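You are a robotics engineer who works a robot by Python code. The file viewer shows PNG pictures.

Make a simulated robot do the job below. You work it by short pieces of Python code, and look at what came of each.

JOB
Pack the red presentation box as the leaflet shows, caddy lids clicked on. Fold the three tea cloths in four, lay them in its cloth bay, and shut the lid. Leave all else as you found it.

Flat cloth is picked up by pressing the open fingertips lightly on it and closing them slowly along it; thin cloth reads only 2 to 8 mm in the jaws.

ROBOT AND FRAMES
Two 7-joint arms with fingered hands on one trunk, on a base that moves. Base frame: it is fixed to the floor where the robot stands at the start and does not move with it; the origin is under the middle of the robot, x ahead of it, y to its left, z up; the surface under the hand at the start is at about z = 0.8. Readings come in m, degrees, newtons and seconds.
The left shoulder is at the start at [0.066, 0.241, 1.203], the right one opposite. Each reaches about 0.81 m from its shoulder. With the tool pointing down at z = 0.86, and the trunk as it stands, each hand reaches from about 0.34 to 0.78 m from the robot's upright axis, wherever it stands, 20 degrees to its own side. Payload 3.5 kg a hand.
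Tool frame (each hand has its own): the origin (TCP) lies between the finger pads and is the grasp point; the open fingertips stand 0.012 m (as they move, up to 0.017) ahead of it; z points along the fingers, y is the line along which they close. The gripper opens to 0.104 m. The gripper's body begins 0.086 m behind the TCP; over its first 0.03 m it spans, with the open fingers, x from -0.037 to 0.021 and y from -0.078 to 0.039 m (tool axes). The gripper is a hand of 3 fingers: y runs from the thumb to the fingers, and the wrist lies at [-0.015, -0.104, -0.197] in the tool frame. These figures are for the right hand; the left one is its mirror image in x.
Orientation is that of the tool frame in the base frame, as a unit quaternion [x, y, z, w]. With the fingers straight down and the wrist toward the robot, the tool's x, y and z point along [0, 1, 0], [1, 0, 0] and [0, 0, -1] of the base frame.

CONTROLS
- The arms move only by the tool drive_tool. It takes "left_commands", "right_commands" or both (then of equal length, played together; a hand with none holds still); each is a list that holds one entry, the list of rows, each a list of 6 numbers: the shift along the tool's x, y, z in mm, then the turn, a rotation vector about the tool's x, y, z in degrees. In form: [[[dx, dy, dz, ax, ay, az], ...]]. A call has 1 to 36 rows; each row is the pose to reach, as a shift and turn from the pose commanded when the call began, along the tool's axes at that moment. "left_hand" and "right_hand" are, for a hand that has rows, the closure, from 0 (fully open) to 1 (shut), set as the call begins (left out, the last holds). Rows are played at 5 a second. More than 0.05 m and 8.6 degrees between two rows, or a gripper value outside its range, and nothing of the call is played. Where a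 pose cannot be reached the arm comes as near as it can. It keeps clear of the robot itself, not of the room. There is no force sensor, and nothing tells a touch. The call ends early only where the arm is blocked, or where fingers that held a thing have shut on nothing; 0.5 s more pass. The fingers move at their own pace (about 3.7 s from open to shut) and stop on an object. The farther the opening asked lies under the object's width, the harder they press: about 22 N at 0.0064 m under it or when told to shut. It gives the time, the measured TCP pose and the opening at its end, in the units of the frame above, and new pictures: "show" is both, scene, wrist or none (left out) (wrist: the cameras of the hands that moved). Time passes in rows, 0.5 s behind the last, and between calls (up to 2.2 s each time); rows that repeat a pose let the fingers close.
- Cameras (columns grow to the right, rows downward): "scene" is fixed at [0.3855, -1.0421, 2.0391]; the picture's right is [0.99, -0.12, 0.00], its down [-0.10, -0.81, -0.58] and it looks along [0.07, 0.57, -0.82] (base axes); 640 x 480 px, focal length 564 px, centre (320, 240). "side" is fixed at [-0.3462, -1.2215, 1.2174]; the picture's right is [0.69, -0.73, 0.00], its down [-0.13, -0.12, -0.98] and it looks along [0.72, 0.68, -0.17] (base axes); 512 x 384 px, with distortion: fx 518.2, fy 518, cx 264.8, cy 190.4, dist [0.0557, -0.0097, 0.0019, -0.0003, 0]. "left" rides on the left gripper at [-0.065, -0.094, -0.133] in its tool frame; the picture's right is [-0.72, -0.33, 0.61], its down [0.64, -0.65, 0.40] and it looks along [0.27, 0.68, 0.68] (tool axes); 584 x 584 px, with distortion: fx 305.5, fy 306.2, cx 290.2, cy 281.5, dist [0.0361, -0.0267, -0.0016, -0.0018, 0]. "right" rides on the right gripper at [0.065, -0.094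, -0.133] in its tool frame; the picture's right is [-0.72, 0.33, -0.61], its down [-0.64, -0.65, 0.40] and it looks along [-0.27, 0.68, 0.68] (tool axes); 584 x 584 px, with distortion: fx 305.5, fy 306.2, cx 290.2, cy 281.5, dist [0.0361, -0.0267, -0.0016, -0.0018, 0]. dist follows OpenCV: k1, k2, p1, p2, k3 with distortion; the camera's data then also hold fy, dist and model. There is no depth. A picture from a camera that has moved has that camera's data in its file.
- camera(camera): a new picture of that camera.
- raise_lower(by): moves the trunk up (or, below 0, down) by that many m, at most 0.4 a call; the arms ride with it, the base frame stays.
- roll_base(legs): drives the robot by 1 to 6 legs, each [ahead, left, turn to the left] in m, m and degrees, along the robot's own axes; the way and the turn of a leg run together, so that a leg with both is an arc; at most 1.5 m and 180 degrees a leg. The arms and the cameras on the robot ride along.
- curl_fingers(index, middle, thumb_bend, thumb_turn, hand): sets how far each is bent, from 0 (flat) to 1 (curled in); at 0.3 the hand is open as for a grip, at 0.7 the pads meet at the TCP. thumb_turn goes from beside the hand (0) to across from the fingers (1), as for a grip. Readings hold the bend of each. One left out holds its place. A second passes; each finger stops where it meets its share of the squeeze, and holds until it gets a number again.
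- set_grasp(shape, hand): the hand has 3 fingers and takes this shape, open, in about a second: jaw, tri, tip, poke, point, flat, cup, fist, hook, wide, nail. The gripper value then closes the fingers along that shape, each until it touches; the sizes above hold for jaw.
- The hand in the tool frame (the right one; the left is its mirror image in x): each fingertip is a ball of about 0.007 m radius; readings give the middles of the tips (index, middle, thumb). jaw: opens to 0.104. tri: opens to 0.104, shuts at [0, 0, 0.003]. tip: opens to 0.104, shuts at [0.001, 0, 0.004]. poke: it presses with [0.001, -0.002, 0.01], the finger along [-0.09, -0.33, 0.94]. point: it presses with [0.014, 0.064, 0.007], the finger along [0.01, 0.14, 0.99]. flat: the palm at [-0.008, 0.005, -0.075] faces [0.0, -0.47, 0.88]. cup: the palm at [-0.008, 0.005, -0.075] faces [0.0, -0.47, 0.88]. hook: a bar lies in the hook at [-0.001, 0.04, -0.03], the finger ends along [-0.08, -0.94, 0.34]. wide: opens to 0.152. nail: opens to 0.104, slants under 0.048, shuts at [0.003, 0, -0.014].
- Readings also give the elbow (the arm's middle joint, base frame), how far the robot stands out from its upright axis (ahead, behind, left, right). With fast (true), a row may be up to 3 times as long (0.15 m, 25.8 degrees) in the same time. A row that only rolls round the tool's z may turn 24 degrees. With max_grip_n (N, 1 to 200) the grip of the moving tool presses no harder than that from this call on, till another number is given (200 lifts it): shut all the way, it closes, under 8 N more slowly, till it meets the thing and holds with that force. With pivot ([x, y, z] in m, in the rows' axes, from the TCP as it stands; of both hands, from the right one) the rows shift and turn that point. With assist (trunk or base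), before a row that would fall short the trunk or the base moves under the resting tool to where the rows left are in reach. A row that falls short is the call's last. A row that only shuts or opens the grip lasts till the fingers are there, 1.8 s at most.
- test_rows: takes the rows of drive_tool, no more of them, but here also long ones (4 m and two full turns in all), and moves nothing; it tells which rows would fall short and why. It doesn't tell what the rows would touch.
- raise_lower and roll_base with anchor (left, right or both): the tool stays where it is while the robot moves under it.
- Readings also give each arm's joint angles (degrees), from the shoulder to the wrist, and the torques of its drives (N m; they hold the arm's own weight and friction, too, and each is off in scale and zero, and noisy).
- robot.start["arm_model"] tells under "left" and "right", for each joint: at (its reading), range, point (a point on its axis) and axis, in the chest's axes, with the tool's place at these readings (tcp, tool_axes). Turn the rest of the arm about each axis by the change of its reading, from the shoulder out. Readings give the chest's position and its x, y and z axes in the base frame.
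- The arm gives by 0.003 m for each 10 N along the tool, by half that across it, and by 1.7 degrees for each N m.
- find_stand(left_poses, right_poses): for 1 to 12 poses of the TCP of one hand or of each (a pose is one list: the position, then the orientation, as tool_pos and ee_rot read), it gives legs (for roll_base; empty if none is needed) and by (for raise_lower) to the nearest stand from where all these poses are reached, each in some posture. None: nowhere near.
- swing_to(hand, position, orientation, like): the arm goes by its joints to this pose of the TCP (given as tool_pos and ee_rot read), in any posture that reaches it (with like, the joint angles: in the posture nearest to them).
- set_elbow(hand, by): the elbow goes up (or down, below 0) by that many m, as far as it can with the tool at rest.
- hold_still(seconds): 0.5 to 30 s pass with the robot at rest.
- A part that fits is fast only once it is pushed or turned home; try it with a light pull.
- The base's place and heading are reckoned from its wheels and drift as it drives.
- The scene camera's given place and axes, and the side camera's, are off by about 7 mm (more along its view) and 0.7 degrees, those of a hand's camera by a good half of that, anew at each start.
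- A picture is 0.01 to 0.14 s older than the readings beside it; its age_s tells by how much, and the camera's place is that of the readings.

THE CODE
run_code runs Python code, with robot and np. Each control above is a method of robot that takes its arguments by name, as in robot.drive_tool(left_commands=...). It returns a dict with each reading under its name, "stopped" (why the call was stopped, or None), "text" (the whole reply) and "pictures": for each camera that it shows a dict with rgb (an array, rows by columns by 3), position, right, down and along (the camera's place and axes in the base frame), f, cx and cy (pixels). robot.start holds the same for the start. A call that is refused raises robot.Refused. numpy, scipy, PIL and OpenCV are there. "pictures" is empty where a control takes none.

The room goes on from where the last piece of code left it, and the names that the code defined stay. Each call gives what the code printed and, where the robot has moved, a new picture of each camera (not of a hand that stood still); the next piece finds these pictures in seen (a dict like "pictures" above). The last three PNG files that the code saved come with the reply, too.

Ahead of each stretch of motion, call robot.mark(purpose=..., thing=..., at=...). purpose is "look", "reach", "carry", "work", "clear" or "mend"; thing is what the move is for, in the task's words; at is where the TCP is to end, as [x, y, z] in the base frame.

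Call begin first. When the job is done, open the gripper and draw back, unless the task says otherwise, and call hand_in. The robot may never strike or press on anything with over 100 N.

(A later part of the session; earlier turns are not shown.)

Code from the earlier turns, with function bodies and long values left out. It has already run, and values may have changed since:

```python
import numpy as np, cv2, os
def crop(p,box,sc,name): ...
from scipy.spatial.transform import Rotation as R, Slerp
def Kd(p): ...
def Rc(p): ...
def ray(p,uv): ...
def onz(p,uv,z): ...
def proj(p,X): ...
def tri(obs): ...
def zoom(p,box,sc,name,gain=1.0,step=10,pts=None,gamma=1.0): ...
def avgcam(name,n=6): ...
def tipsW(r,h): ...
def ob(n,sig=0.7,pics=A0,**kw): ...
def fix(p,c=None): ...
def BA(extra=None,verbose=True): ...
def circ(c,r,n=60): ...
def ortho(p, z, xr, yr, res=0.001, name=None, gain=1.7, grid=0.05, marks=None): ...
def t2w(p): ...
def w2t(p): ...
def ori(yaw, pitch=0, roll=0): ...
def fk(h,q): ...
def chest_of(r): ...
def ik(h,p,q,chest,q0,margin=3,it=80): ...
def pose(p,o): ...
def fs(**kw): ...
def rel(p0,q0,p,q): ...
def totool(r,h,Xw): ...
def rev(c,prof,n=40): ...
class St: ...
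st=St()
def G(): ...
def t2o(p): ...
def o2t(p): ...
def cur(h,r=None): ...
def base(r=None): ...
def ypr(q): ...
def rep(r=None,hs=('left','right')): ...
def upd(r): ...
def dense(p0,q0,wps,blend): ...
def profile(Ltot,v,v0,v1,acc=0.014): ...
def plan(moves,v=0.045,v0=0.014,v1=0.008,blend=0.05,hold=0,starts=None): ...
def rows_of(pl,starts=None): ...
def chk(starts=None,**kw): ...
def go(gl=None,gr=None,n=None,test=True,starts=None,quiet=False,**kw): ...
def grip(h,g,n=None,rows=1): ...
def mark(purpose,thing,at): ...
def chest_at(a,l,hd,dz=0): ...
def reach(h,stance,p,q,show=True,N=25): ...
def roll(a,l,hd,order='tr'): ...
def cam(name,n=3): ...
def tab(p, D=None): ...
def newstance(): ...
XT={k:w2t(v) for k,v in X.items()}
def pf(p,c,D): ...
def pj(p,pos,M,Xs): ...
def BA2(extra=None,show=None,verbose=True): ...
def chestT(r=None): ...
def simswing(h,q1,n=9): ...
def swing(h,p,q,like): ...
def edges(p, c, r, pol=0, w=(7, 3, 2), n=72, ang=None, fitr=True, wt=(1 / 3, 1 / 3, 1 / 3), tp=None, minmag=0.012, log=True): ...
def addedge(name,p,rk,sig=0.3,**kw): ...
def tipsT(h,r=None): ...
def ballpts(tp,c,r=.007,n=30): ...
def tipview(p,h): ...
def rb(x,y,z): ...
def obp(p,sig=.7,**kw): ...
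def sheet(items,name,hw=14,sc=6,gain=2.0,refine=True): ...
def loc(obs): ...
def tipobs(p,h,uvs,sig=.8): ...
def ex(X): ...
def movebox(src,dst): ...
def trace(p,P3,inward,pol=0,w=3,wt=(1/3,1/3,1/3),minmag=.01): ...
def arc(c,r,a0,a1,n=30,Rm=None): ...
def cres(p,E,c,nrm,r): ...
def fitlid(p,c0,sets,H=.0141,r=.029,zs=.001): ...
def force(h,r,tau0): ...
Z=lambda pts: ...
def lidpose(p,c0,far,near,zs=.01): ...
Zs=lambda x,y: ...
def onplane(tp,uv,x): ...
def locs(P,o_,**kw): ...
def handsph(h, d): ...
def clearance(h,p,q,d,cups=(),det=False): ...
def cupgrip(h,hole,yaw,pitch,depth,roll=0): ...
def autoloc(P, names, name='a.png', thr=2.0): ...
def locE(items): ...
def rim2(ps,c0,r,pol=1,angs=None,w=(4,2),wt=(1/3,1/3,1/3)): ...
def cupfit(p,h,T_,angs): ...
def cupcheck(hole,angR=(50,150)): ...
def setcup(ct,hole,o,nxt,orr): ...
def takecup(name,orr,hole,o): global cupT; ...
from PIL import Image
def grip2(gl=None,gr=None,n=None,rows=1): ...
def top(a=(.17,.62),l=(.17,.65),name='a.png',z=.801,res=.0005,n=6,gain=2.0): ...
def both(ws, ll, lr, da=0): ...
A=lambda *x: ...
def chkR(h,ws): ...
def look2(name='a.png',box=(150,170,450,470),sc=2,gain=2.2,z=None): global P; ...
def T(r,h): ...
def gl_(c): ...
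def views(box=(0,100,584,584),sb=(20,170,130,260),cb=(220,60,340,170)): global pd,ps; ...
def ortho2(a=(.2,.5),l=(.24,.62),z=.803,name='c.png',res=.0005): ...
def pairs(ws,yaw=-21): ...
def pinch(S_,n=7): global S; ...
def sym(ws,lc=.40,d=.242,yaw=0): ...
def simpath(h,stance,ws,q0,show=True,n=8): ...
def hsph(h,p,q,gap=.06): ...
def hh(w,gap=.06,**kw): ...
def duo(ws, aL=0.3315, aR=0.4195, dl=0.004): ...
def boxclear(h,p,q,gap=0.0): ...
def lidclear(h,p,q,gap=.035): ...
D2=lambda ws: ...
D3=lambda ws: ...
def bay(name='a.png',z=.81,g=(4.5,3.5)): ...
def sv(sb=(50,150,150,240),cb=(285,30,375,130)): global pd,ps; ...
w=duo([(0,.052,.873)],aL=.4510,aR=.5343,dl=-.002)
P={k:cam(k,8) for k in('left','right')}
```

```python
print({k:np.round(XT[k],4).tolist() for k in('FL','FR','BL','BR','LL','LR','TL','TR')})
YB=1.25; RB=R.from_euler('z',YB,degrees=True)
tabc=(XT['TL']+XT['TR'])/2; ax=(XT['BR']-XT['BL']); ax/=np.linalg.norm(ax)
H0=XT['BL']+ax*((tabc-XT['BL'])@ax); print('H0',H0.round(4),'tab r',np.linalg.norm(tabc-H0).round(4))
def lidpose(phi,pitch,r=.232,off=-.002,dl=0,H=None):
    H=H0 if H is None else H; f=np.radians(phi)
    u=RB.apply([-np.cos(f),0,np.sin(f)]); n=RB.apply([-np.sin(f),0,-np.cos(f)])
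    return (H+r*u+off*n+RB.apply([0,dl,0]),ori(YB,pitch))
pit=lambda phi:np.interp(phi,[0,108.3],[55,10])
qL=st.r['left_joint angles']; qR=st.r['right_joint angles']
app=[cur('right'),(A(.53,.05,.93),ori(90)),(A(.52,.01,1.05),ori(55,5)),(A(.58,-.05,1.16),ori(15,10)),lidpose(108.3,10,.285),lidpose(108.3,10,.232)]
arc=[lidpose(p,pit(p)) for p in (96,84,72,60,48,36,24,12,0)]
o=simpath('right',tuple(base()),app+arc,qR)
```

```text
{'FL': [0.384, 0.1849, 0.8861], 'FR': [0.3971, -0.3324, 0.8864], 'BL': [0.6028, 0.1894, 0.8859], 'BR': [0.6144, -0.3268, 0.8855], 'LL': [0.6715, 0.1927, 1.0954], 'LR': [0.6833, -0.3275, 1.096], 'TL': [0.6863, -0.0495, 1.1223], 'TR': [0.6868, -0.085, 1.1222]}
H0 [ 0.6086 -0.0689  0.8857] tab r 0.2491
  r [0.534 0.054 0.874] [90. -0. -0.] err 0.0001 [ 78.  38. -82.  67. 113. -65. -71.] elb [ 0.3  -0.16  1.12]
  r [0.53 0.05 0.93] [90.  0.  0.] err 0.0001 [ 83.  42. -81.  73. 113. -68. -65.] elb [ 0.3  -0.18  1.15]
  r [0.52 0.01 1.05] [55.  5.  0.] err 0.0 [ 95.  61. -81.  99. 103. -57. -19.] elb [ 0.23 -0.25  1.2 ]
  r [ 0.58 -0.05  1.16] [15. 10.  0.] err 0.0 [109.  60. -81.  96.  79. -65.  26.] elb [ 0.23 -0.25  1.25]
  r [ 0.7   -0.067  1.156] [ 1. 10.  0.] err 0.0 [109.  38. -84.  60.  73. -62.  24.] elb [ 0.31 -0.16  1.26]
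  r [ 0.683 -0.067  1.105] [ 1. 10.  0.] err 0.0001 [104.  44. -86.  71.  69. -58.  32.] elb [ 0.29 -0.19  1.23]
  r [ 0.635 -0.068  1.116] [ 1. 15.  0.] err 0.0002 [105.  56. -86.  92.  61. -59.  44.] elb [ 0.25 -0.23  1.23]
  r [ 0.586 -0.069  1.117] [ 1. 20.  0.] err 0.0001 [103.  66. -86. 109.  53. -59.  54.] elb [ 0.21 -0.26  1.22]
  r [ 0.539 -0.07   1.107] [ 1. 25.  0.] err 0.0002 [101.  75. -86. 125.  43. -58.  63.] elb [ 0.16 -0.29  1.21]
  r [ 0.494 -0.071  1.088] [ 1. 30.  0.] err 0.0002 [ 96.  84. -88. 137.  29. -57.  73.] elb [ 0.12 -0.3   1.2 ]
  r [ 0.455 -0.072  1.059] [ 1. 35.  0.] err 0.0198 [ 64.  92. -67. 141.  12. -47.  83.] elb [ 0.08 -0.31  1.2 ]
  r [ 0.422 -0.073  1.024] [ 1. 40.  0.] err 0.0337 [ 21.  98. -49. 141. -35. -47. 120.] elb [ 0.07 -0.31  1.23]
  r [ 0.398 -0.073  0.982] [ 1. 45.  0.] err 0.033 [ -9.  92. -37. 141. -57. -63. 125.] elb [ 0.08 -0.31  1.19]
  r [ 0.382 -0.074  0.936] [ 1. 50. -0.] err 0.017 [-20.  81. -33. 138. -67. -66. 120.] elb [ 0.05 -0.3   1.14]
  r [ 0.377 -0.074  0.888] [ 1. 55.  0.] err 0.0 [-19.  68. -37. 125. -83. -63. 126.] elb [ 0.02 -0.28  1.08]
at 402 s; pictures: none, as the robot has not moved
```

```python
print(st.r['trunk travel left (down, up)'], st.r['chest position'], st.r['stands out'])
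def lidpose(phi,pitch,r=.232,off=-.002,dl=0,H=None,roll=0):
    H=H0 if H is None else H; f=np.radians(phi)
    u=RB.apply([-np.cos(f),0,np.sin(f)]); n=RB.apply([-np.sin(f),0,-np.cos(f)])
    return (H+r*u+off*n+RB.apply([0,dl,0]),ori(YB,pitch,roll))
print('roll +20 tool z',ori(0,0,20).apply([0,0,1]).round(2))
b=base()
def trial(stance,p0,roll=0,pm=None):
    pit=lambda phi:np.interp(phi,[0,36,108.3],[55,pm if pm else 55-(55-p0)/3,p0])
    app=[(A(.53,.05,.97),ori(90)),(A(.52,.01,1.07),ori(55,5)),(A(.58,-.05,1.16),ori(15,p0,roll)),lidpose(108.3,p0,.285,roll=roll),lidpose(108.3,p0,.232,roll=roll)]
    arc=[lidpose(p,pit(p),roll=roll) for p in (96,84,72,60,48,36,24,12,0)]
    print(stance,p0,roll); return simpath('right',stance,app+arc,qR)
o=trial((b[0],b[1],b[2],.12),10,0,32)
o=trial((-.11,b[1],b[2],0),20,0,35)
o=trial((b[0],b[1],b[2],0),10,25,30)
```

```text
[-0.301, 0.453] [0.0762, 0.2291, 1.2077] [0.61, 0.24, 0.3, 0.46]
roll +20 tool z [ 0.    0.34 -0.94]
(np.float64(-0.017098367377196035), np.float64(0.23520077868876776), np.float64(1.144026033252917), 0.12) 10 0
  r [0.53 0.05 0.97] [90.  0.  0.] err 0.0 [ 76.  38. -82.  66. 113. -63. -73.] elb [ 0.3  -0.16  1.23]
  r [0.52 0.01 1.07] [55.  5.  0.] err 0.0 [ 84.  60. -84.  98.  98. -45. -23.] elb [ 0.23 -0.25  1.29]
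  r [ 0.58 -0.05  1.16] [15. 10.  0.] err 0.0 [ 94.  63. -84. 102.  66. -52.  32.] elb [ 0.22 -0.26  1.32]
  r [ 0.7   -0.067  1.156] [ 1. 10.  0.] err 0.0 [ 95.  42. -84.  67.  64. -51.  32.] elb [ 0.3  -0.18  1.32]
  r [ 0.683 -0.067  1.105] [ 1. 10.  0.] err 0.0001 [ 90.  45. -86.  73.  58. -47.  39.] elb [ 0.29 -0.19  1.3 ]
  r [ 0.635 -0.068  1.116] [ 1. 14.  0.] err 0.0001 [ 89.  56. -86.  92.  48. -49.  51.] elb [ 0.25 -0.23  1.3 ]
  r [ 0.586 -0.069  1.117] [ 1. 17.  0.] err 0.0001 [ 86.  65. -85. 108.  38. -51.  61.] elb [ 0.21 -0.26  1.3 ]
  r [ 0.539 -0.07   1.107] [ 1. 21.  0.] err 0.0002 [ 81.  73. -85. 121.  26. -51.  72.] elb [ 0.17 -0.28  1.29]
  r [ 0.494 -0.071  1.088] [ 1. 25.  0.] err 0.0002 [ 74.  79. -87. 131.  10. -52.  83.] elb [ 0.14 -0.29  1.29]
  r [ 0.455 -0.072  1.059] [ 1. 28.  0.] err 0.0 [ 65.  83. -91. 136. -11. -53.  96.] elb [ 0.11 -0.3   1.29]
  r [ 0.422 -0.073  1.024] [ 1. 32.  0.] err 0.0 [ 56.  83. -97. 136. -32. -57. 109.] elb [ 0.11 -0.3   1.28]
  r [ 0.398 -0.073  0.982] [ 1. 40.  0.] err 0.0 [  47.   78. -102.  128.  -55.  -67.  123.] elb [ 0.11 -0.29  1.25]
  r [ 0.382 -0.074  0.936] [ 1. 47.  0.] err 0.0 [  39.   68. -106.  115.  -70.  -78.  133.] elb [ 0.12 -0.27  1.2 ]
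  r [ 0.377 -0.074  0.888] [ 1. 55.  0.] err 0.0 [  33.   57. -106.   96.  -77.  -88.  143.] elb [ 0.13 -0.24  1.15]
(-0.11, np.float64(0.23520077868876776), np.float64(1.144026033252917), 0) 20 0
  r [0.53 0.05 0.97] [90.  0.  0.] err 0.0035 [ 93.  10. -79.   9. 117. -87. -92.] elb [ 0.26 -0.04  1.18]
  r [0.52 0.01 1.07] [55.  5.  0.] err 0.0454 [103.  14. -77.   5. 114. -87. -64.] elb [ 0.26 -0.04  1.24]
  r [ 0.58 -0.05  1.16] [15. 20.  0.] err 0.0657 [112.  17. -77.   5. 101. -68. -31.] elb [ 0.25 -0.06  1.28]
  r [ 0.7   -0.067  1.156] [ 1. 20.  0.] err 0.0578 [107.  12. -87.   7.  92. -43.  -8.] elb [ 0.25 -0.06  1.25]
  r [ 0.683 -0.067  1.105] [ 1. 20.  0.] err 0.0023 [104.  28. -96.  39.  81. -38.  17.] elb [ 0.24 -0.12  1.24]
  r [ 0.635 -0.068  1.116] [ 1. 23.  0.] err 0.0002 [ 109.   43. -101.   68.   65.  -39.   41.] elb [ 0.2  -0.18  1.25]
  r [ 0.586 -0.069  1.117] [ 1. 25.  0.] err 0.0001 [ 111.   53. -101.   88.   52.  -43.   55.] elb [ 0.16 -0.22  1.25]
  r [ 0.539 -0.07   1.107] [ 1. 28.  0.] err 0.0001 [ 110.   62. -100.  103.   41.  -46.   64.] elb [ 0.13 -0.25  1.23]
  r [ 0.494 -0.071  1.088] [ 1. 30.  0.] err 0.0001 [ 106.   70. -100.  116.   31.  -49.   73.] elb [ 0.1  -0.27  1.22]
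  r [ 0.455 -0.072  1.059] [ 1. 33.  0.] err 0.0002 [ 101.   76. -101.  126.   17.  -50.   81.] elb [ 0.07 -0.29  1.2 ]
  r [ 0.422 -0.073  1.024] [ 1. 35.  0.] err 0.0002 [  94.   81. -104.  132.    1.  -51.   92.] elb [ 0.04 -0.3   1.19]
  r [ 0.398 -0.073  0.982] [ 1. 42.  0.] err 0.0 [  83.   81. -109.  133.  -27.  -56.  109.] elb [ 0.04 -0.3   1.18]
  r [ 0.382 -0.074  0.936] [ 1. 48.  0.] err 0.0 [  73.   76. -114.  127.  -49.  -65.  123.] elb [ 0.05 -0.29  1.15]
  r [ 0.377 -0.074  0.888] [ 1. 55.  0.] err 0.0 [  64.   68. -117.  115.  -62.  -76.  134.] elb [ 0.07 -0.27  1.12]
(np.float64(-0.017098367377196035), np.float64(0.23520077868876776), np.float64(1.144026033252917), 0) 10 25
  r [0.53 0.05 0.97] [90.  0.  0.] err 0.0 [ 87.  42. -80.  75. 114. -72. -62.] elb [ 0.3  -0.18  1.17]
  r [0.52 0.01 1.07] [55.  5.  0.] err 0.0 [ 98.  60. -80.  98. 104. -60. -18.] elb [ 0.23 -0.25  1.21]
  r [ 0.58 -0.05  1.16] [15. 10. 25.] err 0.0 [103.  62. -78.  84. 107. -58.  12.] elb [ 0.22 -0.25  1.23]
  r [ 0.7   -0.067  1.156] [ 1. 10. 25.] err 0.0 [105.  42. -80.  49. 102. -55.  10.] elb [ 0.3  -0.18  1.24]
  r [ 0.683 -0.067  1.105] [ 1. 10. 25.] err 0.0001 [ 99.  48. -82.  61. 100. -48.  15.] elb [ 0.28 -0.21  1.21]
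  r [ 0.635 -0.068  1.116] [ 1. 13. 25.] err 0.0002 [100.  61. -83.  82.  93. -44.  26.] elb [ 0.23 -0.25  1.21]
  r [ 0.586 -0.069  1.117] [ 1. 17. 25.] err 0.0002 [100.  71. -84.  99.  86. -40.  35.] elb [ 0.18 -0.28  1.21]
  r [ 0.539 -0.07   1.107] [ 1. 20. 25.] err 0.0002 [ 98.  81. -85. 112.  79. -35.  42.] elb [ 0.13 -0.3   1.21]
  r [ 0.494 -0.071  1.088] [ 1. 23. 25.] err 0.0002 [ 95.  90. -87. 124.  68. -28.  50.] elb [ 0.09 -0.31  1.2 ]
  r [ 0.455 -0.072  1.059] [ 1. 27. 25.] err 0.0 [ 92.  98. -94. 132.  48. -19.  64.] elb [ 0.04 -0.31  1.2 ]
  r [ 0.422 -0.073  1.024] [ 1. 30. 25.] err 0.0001 [ 103.  105. -115.  136.   18.  -14.   83.] elb [ 0.01 -0.3   1.19]
  r [ 0.398 -0.073  0.982] [ 1. 38. 25.] err 0.0002 [ 121.  114. -144.  135.  -53.  -10.  135.] elb [-0.03 -0.29  1.14]
  r [ 0.382 -0.074  0.936] [ 1. 47. 25.] err 0.0002 [  94.   96. -144.  127.  -92.  -46.  168.] elb [ 0.05 -0.31  1.18]
  r [ 0.377 -0.074  0.888] [ 1. 55. 25.] err 0.0001 [  77.   77. -144.  113.  -93.  -76.  168.] elb [ 0.13 -0.29  1.15]
at 402 s; pictures: none, as the robot has not moved
```

```python
mark('clear','teal tea cloth',(0.45,0.052,1.02))
r=upd(robot.raise_lower(by=0.15)); rep(r); print(r['stopped'], r['chest position'], r['chest axes'])
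P={k:cam(k,8) for k in('left','right')}
bay('a.png',z=.845,g=(4.5,3.5)); sv(sb=(110,180,290,300),cb=(250,140,400,340))
```

```text
t 404.1 stopped None base [-0.017  0.235  1.144] chest z 1.358
  left [0.4511 0.0516 1.0222] [-89.8  -0.3   0.2] gap 0.0294 q [63.6, -23.3, -51.1, 32.0, 62.1, -64.9, -51.7] elb [0.26 0.34 1.25]
  right [0.5347 0.0532 1.0222] [90.3  0.  -0.2] gap 0.0288 q [60.3, 22.4, -42.4, 49.4, 82.1, -84.1, -77.2] elb [ 0.27 -0.1   1.22]
None [0.0457, 0.236, 1.358] [[0.9741, -0.2227, -0.0384], [0.2228, 0.9749, 0.0001], [0.0374, -0.0086, 0.9993]]
at 404 s; pictures: scene, right, left, side, a.png
```

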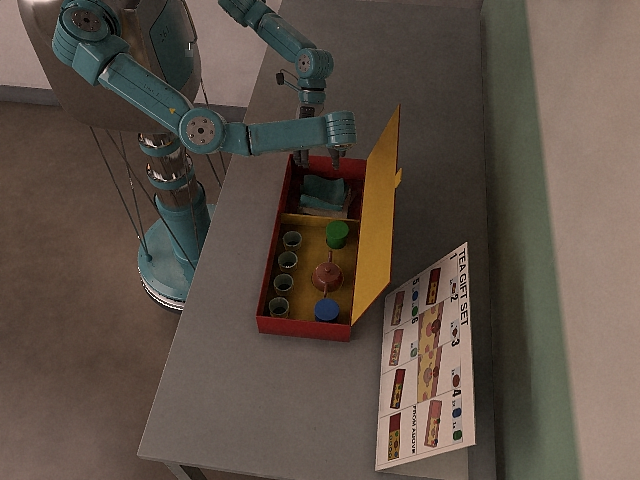

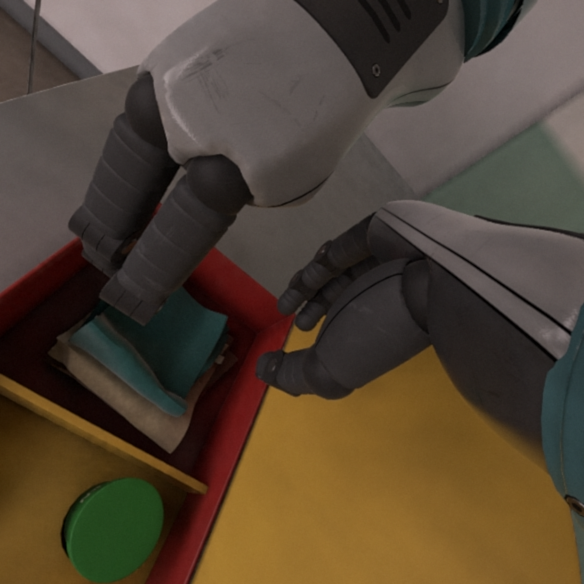

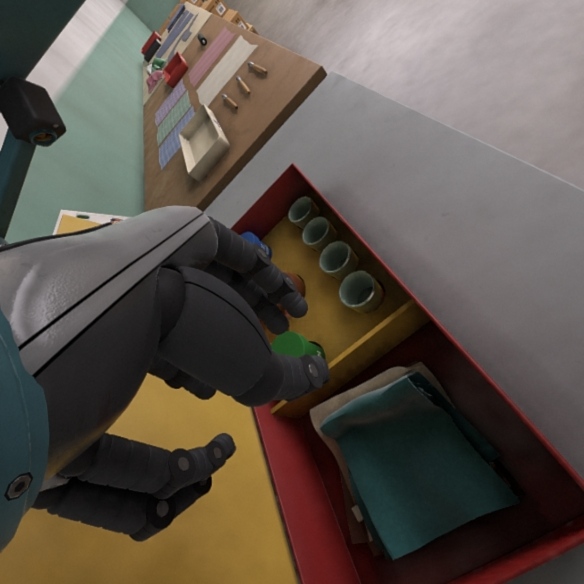

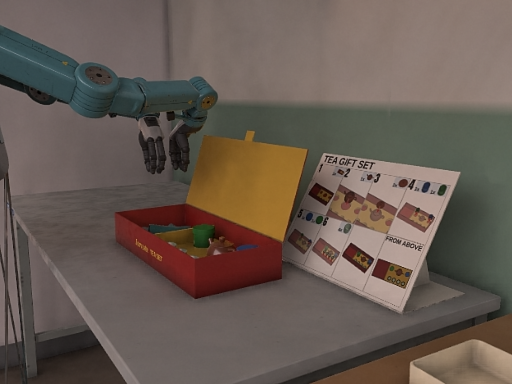

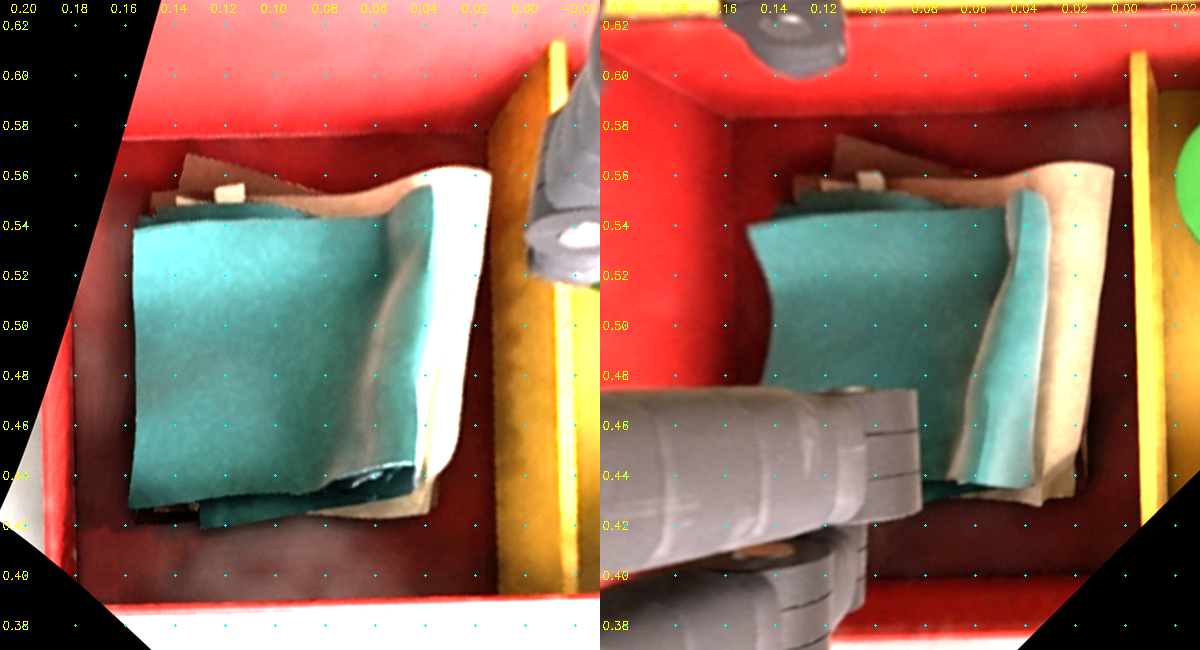

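```python
sv(sb=(110,190,230,270),cb=(270,150,380,240))
def lidclear2(h,p,q,phi=108.3,gap=.03):
    X,rr=hsph(h,p,q,gap); f=np.radians(phi); u=RB.apply([-np.cos(f),0,np.sin(f)]); e=RB.apply([0,1,0]); d=X-H0; out=[]
    for (r0,r1,l0,l1) in((0,.222,-.26,.26),(.22,.25,-.018,.018)):
        s=np.clip(d@u,r0,r1); t=np.clip(d@e,l0,l1); out.append((np.linalg.norm(d-s[:,None]*u-t[:,None]*e,axis=1)-rr).min())
    return min(out)
P0=16
pit=lambda phi:np.interp(phi,[0,36,108.3],[55,33,P0])
w=dict(left=[(A(.43,.16,1.05),ori(-82,0)),(A(.37,.40,1.08),ori(-58,8))],
       right=[(A(.545,.02,1.10),ori(58,5)),(A(.605,-.04,1.175),ori(18,12)),lidpose(108.3,P0,.283)])
chk(**w,v=.035,blend=.05); print(hh(w,.03,v=.035,blend=.05))
pl=plan(w,v=.035,blend=.05); print([round(lidclear2('right',p,pl['right'][1][i]),3) for i,p in enumerate(pl['right'][0])])
chkR('right',w['right']+[lidpose(108.3,P0,.232)]+[lidpose(p,pit(p)) for p in (96,84,72,60,48,36,24,12,0)])
```

```text
rows 18 every row is in reach
left fingertips at the last pose, as now bent (base frame): [[0.453, 0.285, 1.079], [0.469, 0.29, 1.079], [0.446, 0.328, 1.074]]
right fingertips at the last pose, as now bent (base frame): [[0.681, -0.224, 1.156], [0.677, -0.241, 1.156], [0.639, -0.221, 1.145]]
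[0.028 0.032 0.045 0.06  0.078 0.102 0.132 0.166 0.203 0.238 0.259 0.281
 0.303 0.324 0.348 0.37  0.384 0.391]
[np.float64(0.091), np.float64(0.091), np.float64(0.092), np.float64(0.093), np.float64(0.095), np.float64(0.095), np.float64(0.093), np.float64(0.088), np.float64(0.083), np.float64(0.079), np.float64(0.078), np.float64(0.073), np.float64(0.065), np.float64(0.052), np.float64(0.036), np.float64(0.032), np.float64(0.02), np.float64(0.015)]
every row is in reach
right fingertips at the last pose, as now bent (base frame): [[0.359, -0.152, 0.904], [0.356, -0.168, 0.904], [0.333, -0.152, 0.869]]
at 404 s; pictures: scene, side, b.png
```

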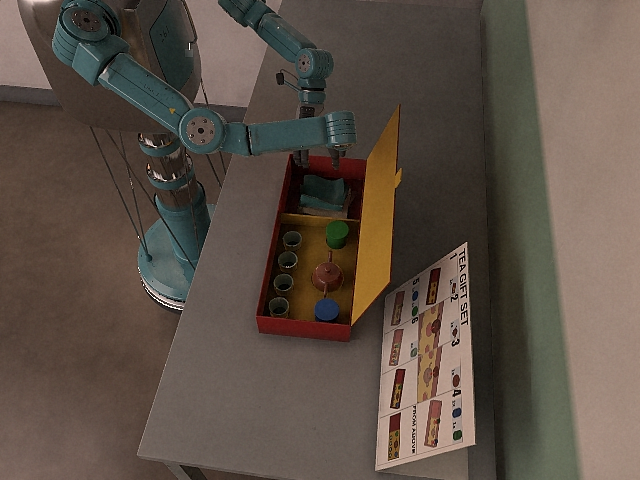

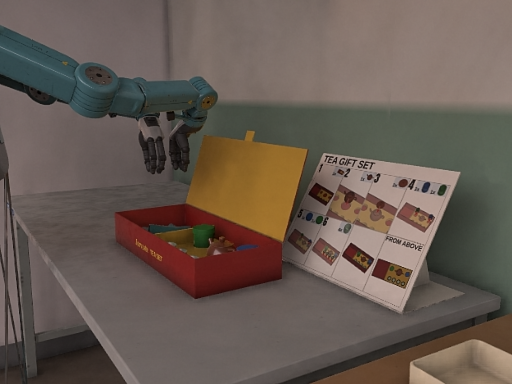

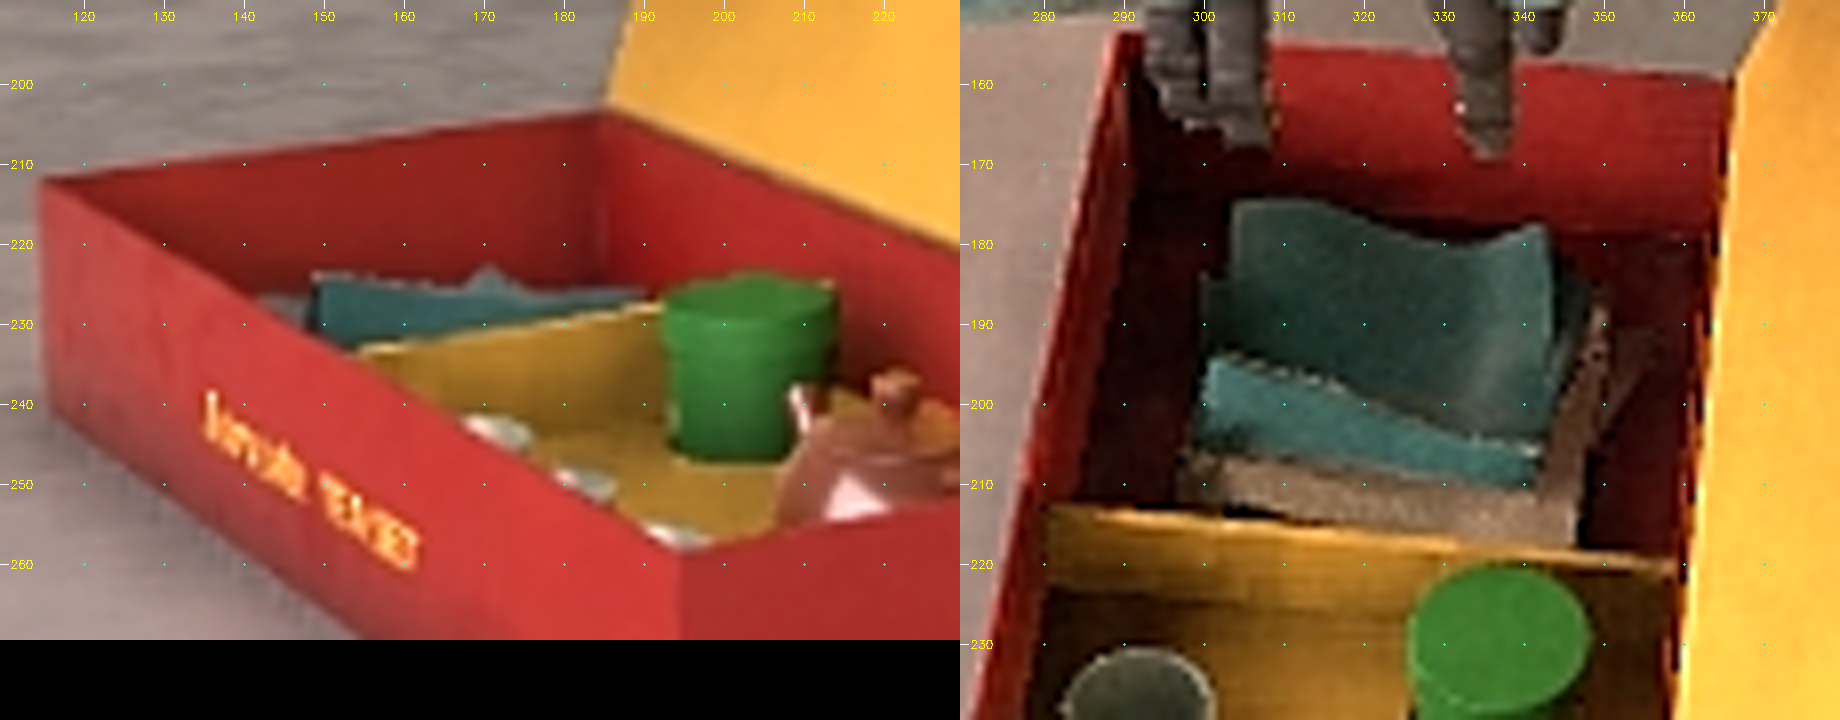

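```python
pd=cam('side',8); ps=cam('scene',8)
zoom(pd,(275,145,470,320),6,'a.png',gain=1.7,step=0)
i1=zoom(ps,(365,235,485,478),4,None,gain=1.6,step=0); i2=zoom(ps,(250,145,405,345),5,None,gain=2.2,step=0)
i1=np.rot90(i1); i2=np.rot90(i2); W_=max(i1.shape[1],i2.shape[1])
Image.fromarray(np.vstack([np.pad(i,((0,0),(0,W_-i.shape[1]),(0,0))) for i in(i1,i2)])).save('b.png')
```

```text
at 404 s; pictures: a.png, b.png
```

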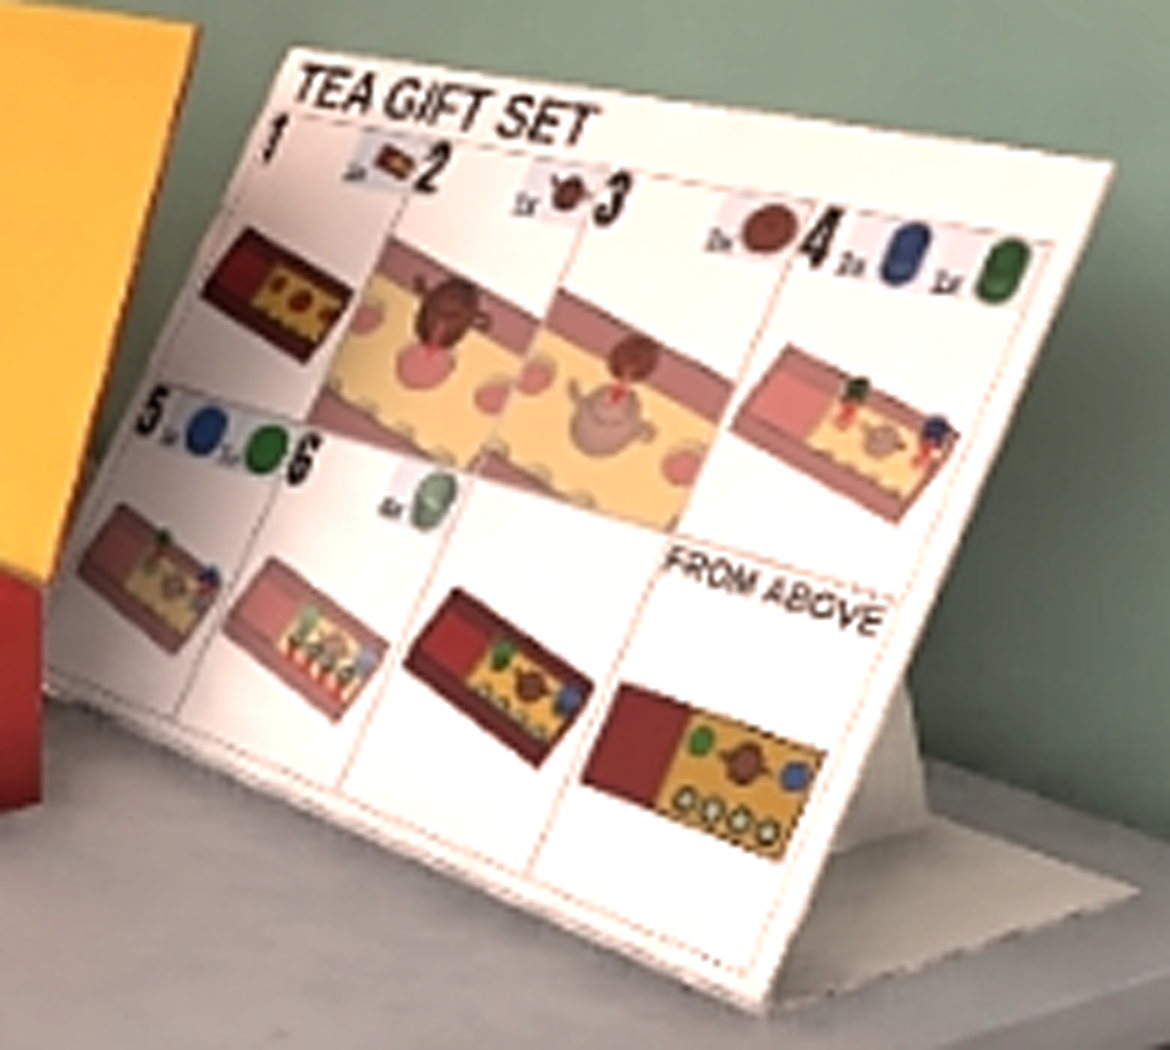

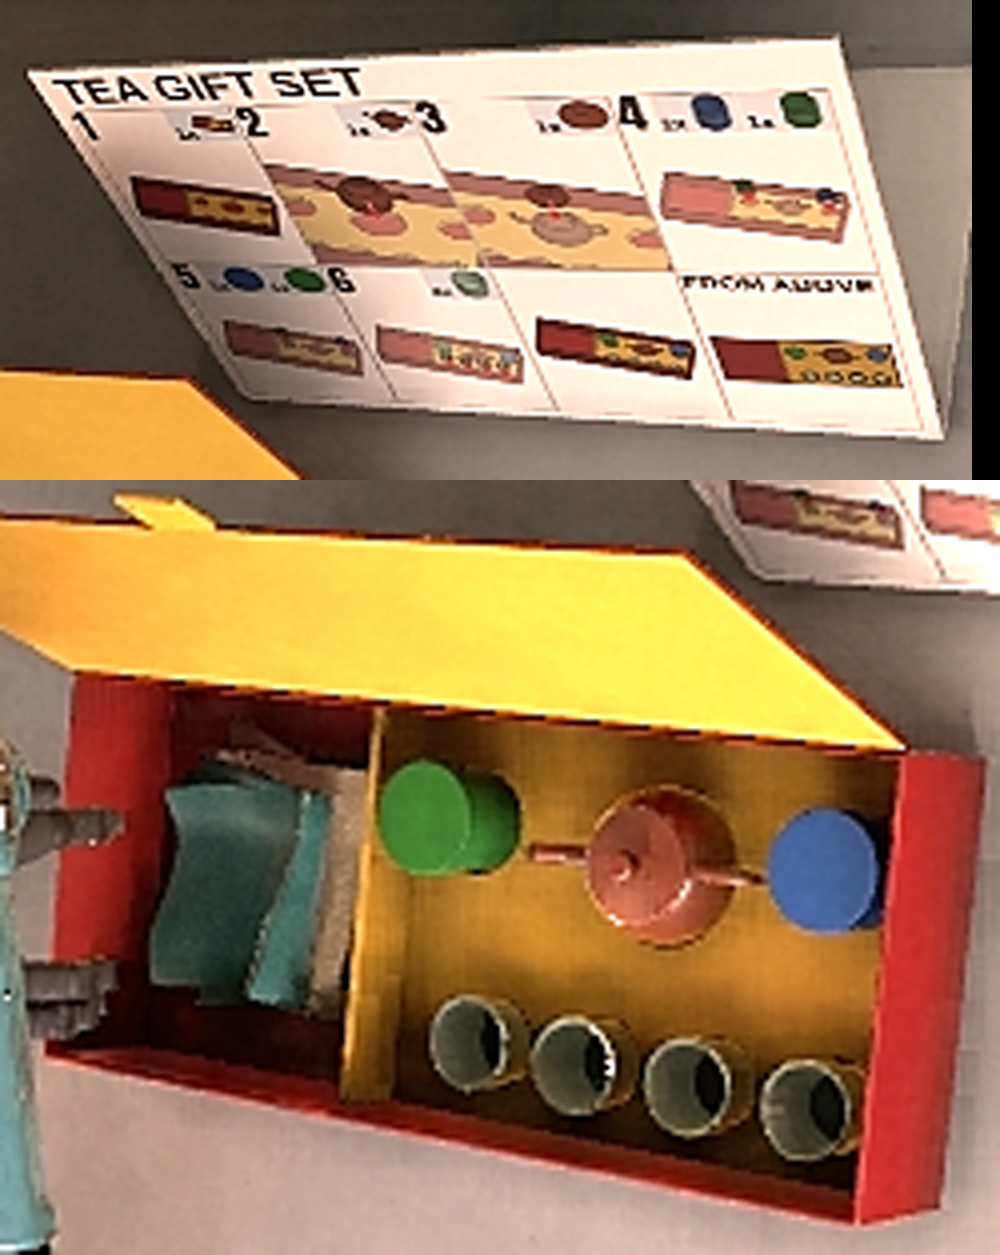

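```python
mark('reach','box lid',lidpose(108.3,P0,.283)[0])
go(**w,v=.035,blend=.05)
P={k:cam(k,4) for k in('left','right')}; pd=cam('side',4); ps=cam('scene',4)
o=sheet([(P[k],n) for k in('left','right') for n in('FL','FR','BL','BR','LL','LR','TL','TR')],'c.png'); print(o)
zoom(P['right'],(120,200,420,500),3,'a.png',gain=2.0,pts=[proj(tab(P['right']),XT[k]) for k in('TL','TR')])
zoom(pd,(200,70,300,170),8,'b.png',gain=1.8);
```

```text
t 408.1 stopped None base [-0.017  0.235  1.144] chest z 1.3579
  left [0.3713 0.4003 1.08  ] [-58.5   8.3  -0.2] gap 0.0294 q [34.3, 56.0, -40.9, 123.7, 71.1, -57.6, -9.1] elb [0.12 0.72 1.21]
  right [ 0.6995 -0.0669  1.1543] [ 1.1 15.8 -0.1] gap 0.0288 q [64.7, 26.5, -33.9, 57.7, 33.7, -56.0, 12.7] elb [ 0.28 -0.12  1.25]
{('left', 'FL'): array([406.80128684, 246.17529481]), ('left', 'FR'): array([399.59409629,  68.13429553]), ('left', 'BL'): array([286.86769138, 282.70490685]), ('left', 'BR'): array([322.76213257, 123.54459574]), ('left', 'LL'): array([177.11312951, 217.50757229]), ('left', 'LR'): array([244.59877187,  70.14378033]), ('left', 'TL'): array([198.64213584, 128.46698402]), ('left', 'TR'): array([198.20820156, 115.94102765]), ('right', 'BL'): array([134.92479521, 305.58990891]), ('right', 'LR'): array([460.19750293, 565.67138811]), ('right', 'TL'): array([225.22080885, 355.60355765]), ('right', 'TR'): array([271.16210188, 390.7008298 ])}
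at 408 s; pictures: scene, right, left, side, c.png, a.png, b.png
```

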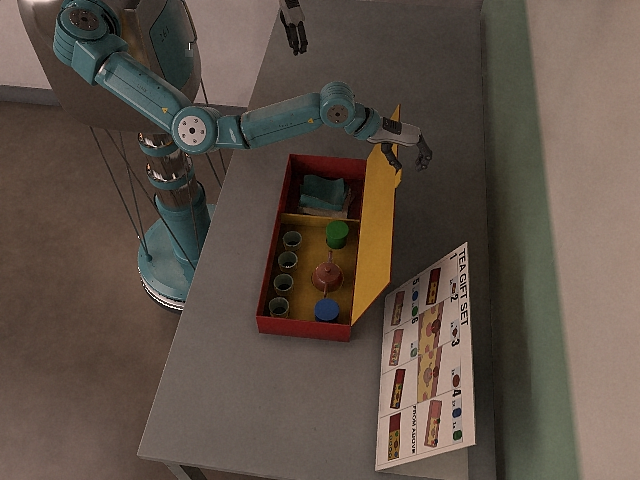

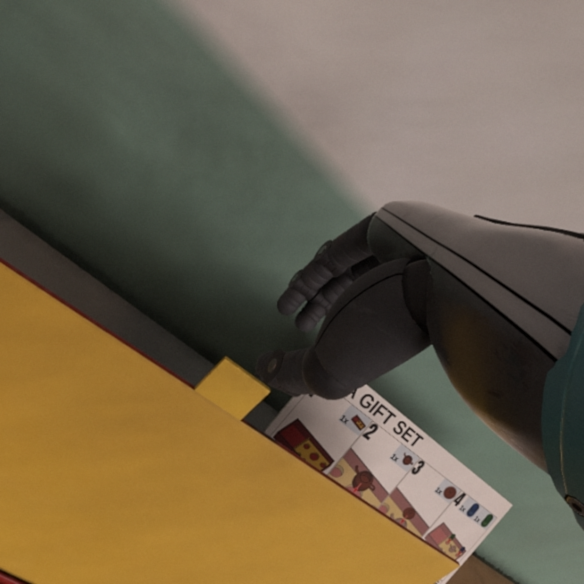

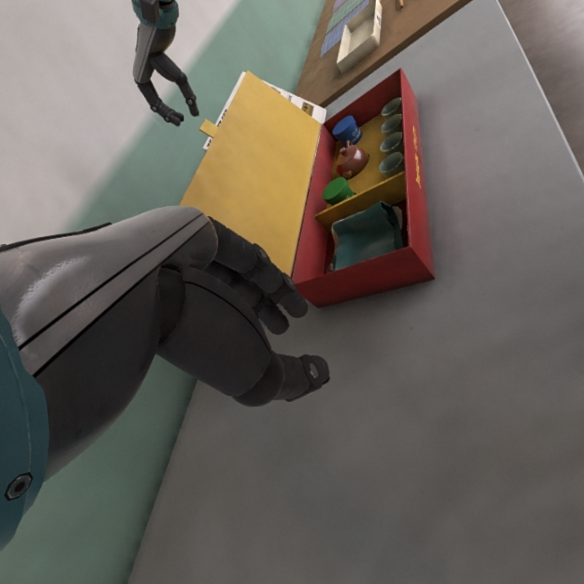

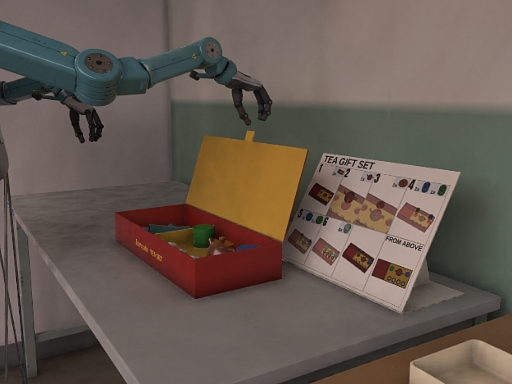

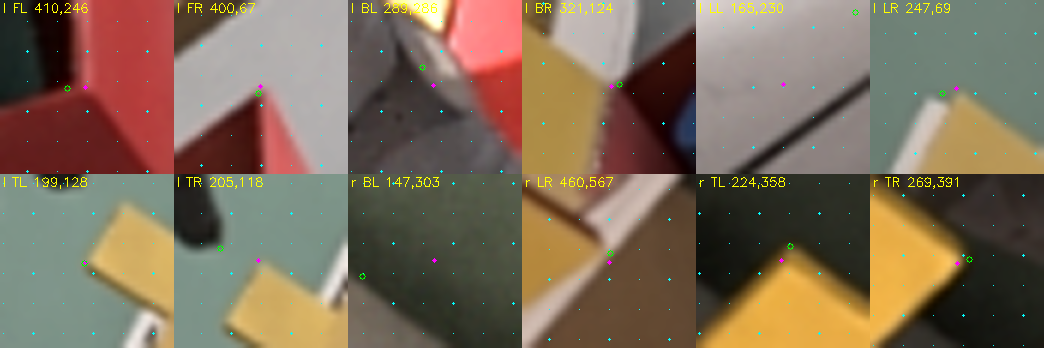

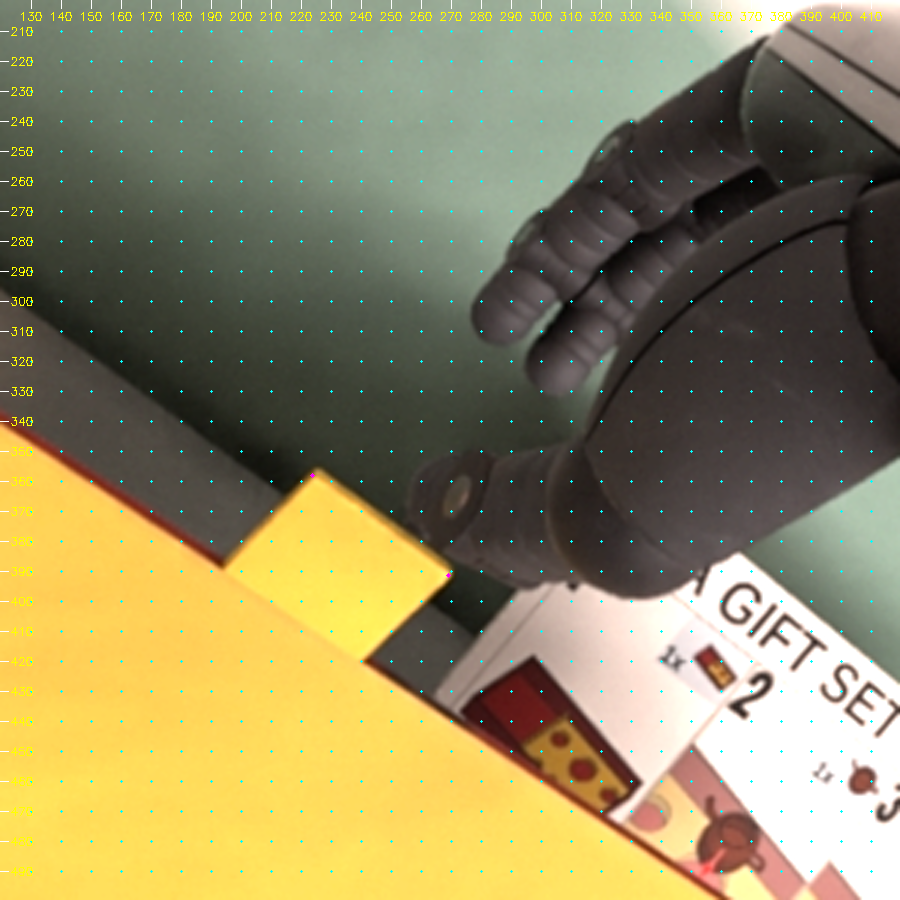

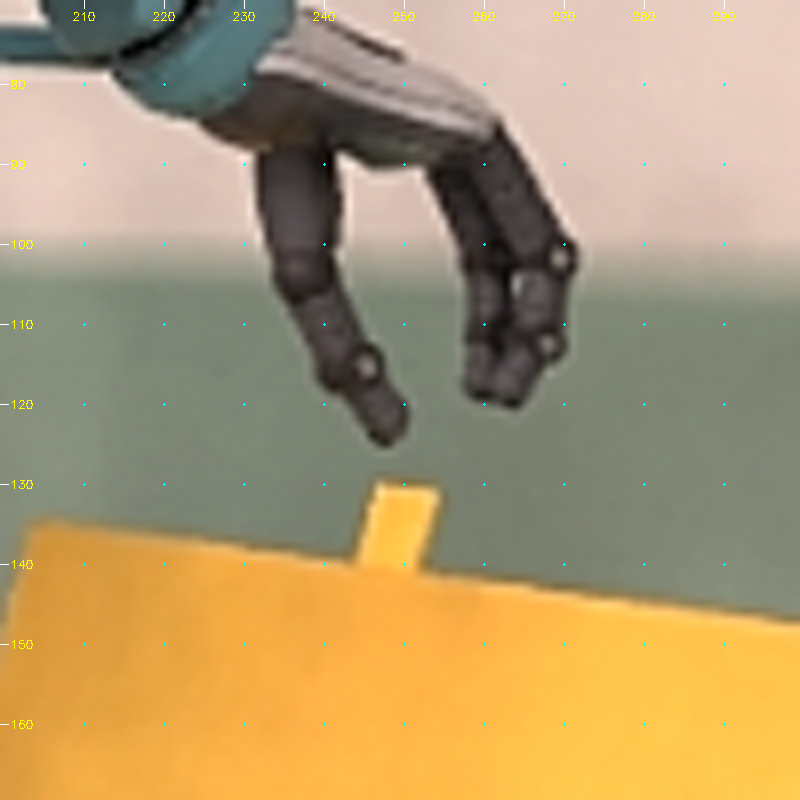

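```python
mark('work','box lid',lidpose(100,pit(100),.229)[0])
w=dict(right=[lidpose(108.3,P0,.228,dl=.002),lidpose(104,pit(104),.228,dl=.002),lidpose(100,pit(100),.229,dl=.002)])
tau0=np.array(st.r['right_joint torques'])
r=go(**w,v=.014,v0=.010,v1=.005,blend=.006)
def lidview():
    global P,pd,ps
    P={k:cam(k,4) for k in('left','right')}; pd=cam('side',4); ps=cam('scene',4)
    i1=zoom(P['right'],(140,200,420,480),3,None,gain=2.2); uv=proj(tab(pd),cur('right')[0]); x,y=int(uv[0]),int(uv[1])
    i2=zoom(pd,(x-45,y-55,x+45,y+50),8,None,gain=1.8); H=max(len(i1),len(i2))
    Image.fromarray(np.hstack([np.pad(i,((0,H-len(i)),(0,0),(0,0))) for i in(i1,i2)])).save('a.png')
    return sheet([(P['left'],n) for n in('FL','FR','BR')]+[(pd,n) for n in('FL','FR','BR')],'c.png')
print(lidview()); print(r['right_fingertips'],force('right',r,tau0).round(1))
```

```text
t 410.1 stopped None base [-0.017  0.235  1.144] chest z 1.3574
  right [ 0.6501 -0.0662  1.1107] [ 1.5 18.2 -0.2] gap 0.0288 q [50.2, 34.5, -33.0, 77.9, 29.8, -54.9, 22.5] elb [ 0.23 -0.16  1.2 ]
{('left', 'FL'): array([407.40683732, 245.95026546]), ('left', 'FR'): array([399.77157746,  68.0304492 ]), ('left', 'BR'): array([322.77850546, 123.48777737]), ('side', 'FL'): array([114.82076075, 211.90849635]), ('side', 'FR'): array([193.64012312, 257.34105288]), ('side', 'BR'): array([283.37190239, 241.25829256])}
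[[0.0068, 0.0211, 0.0038], [-0.0109, 0.0207, 0.0041], [-0.0001, -0.0221, 0.0031]] [ 5.3  2.8 -0.6]
at 410 s; pictures: scene, right, side, a.png, c.png
```

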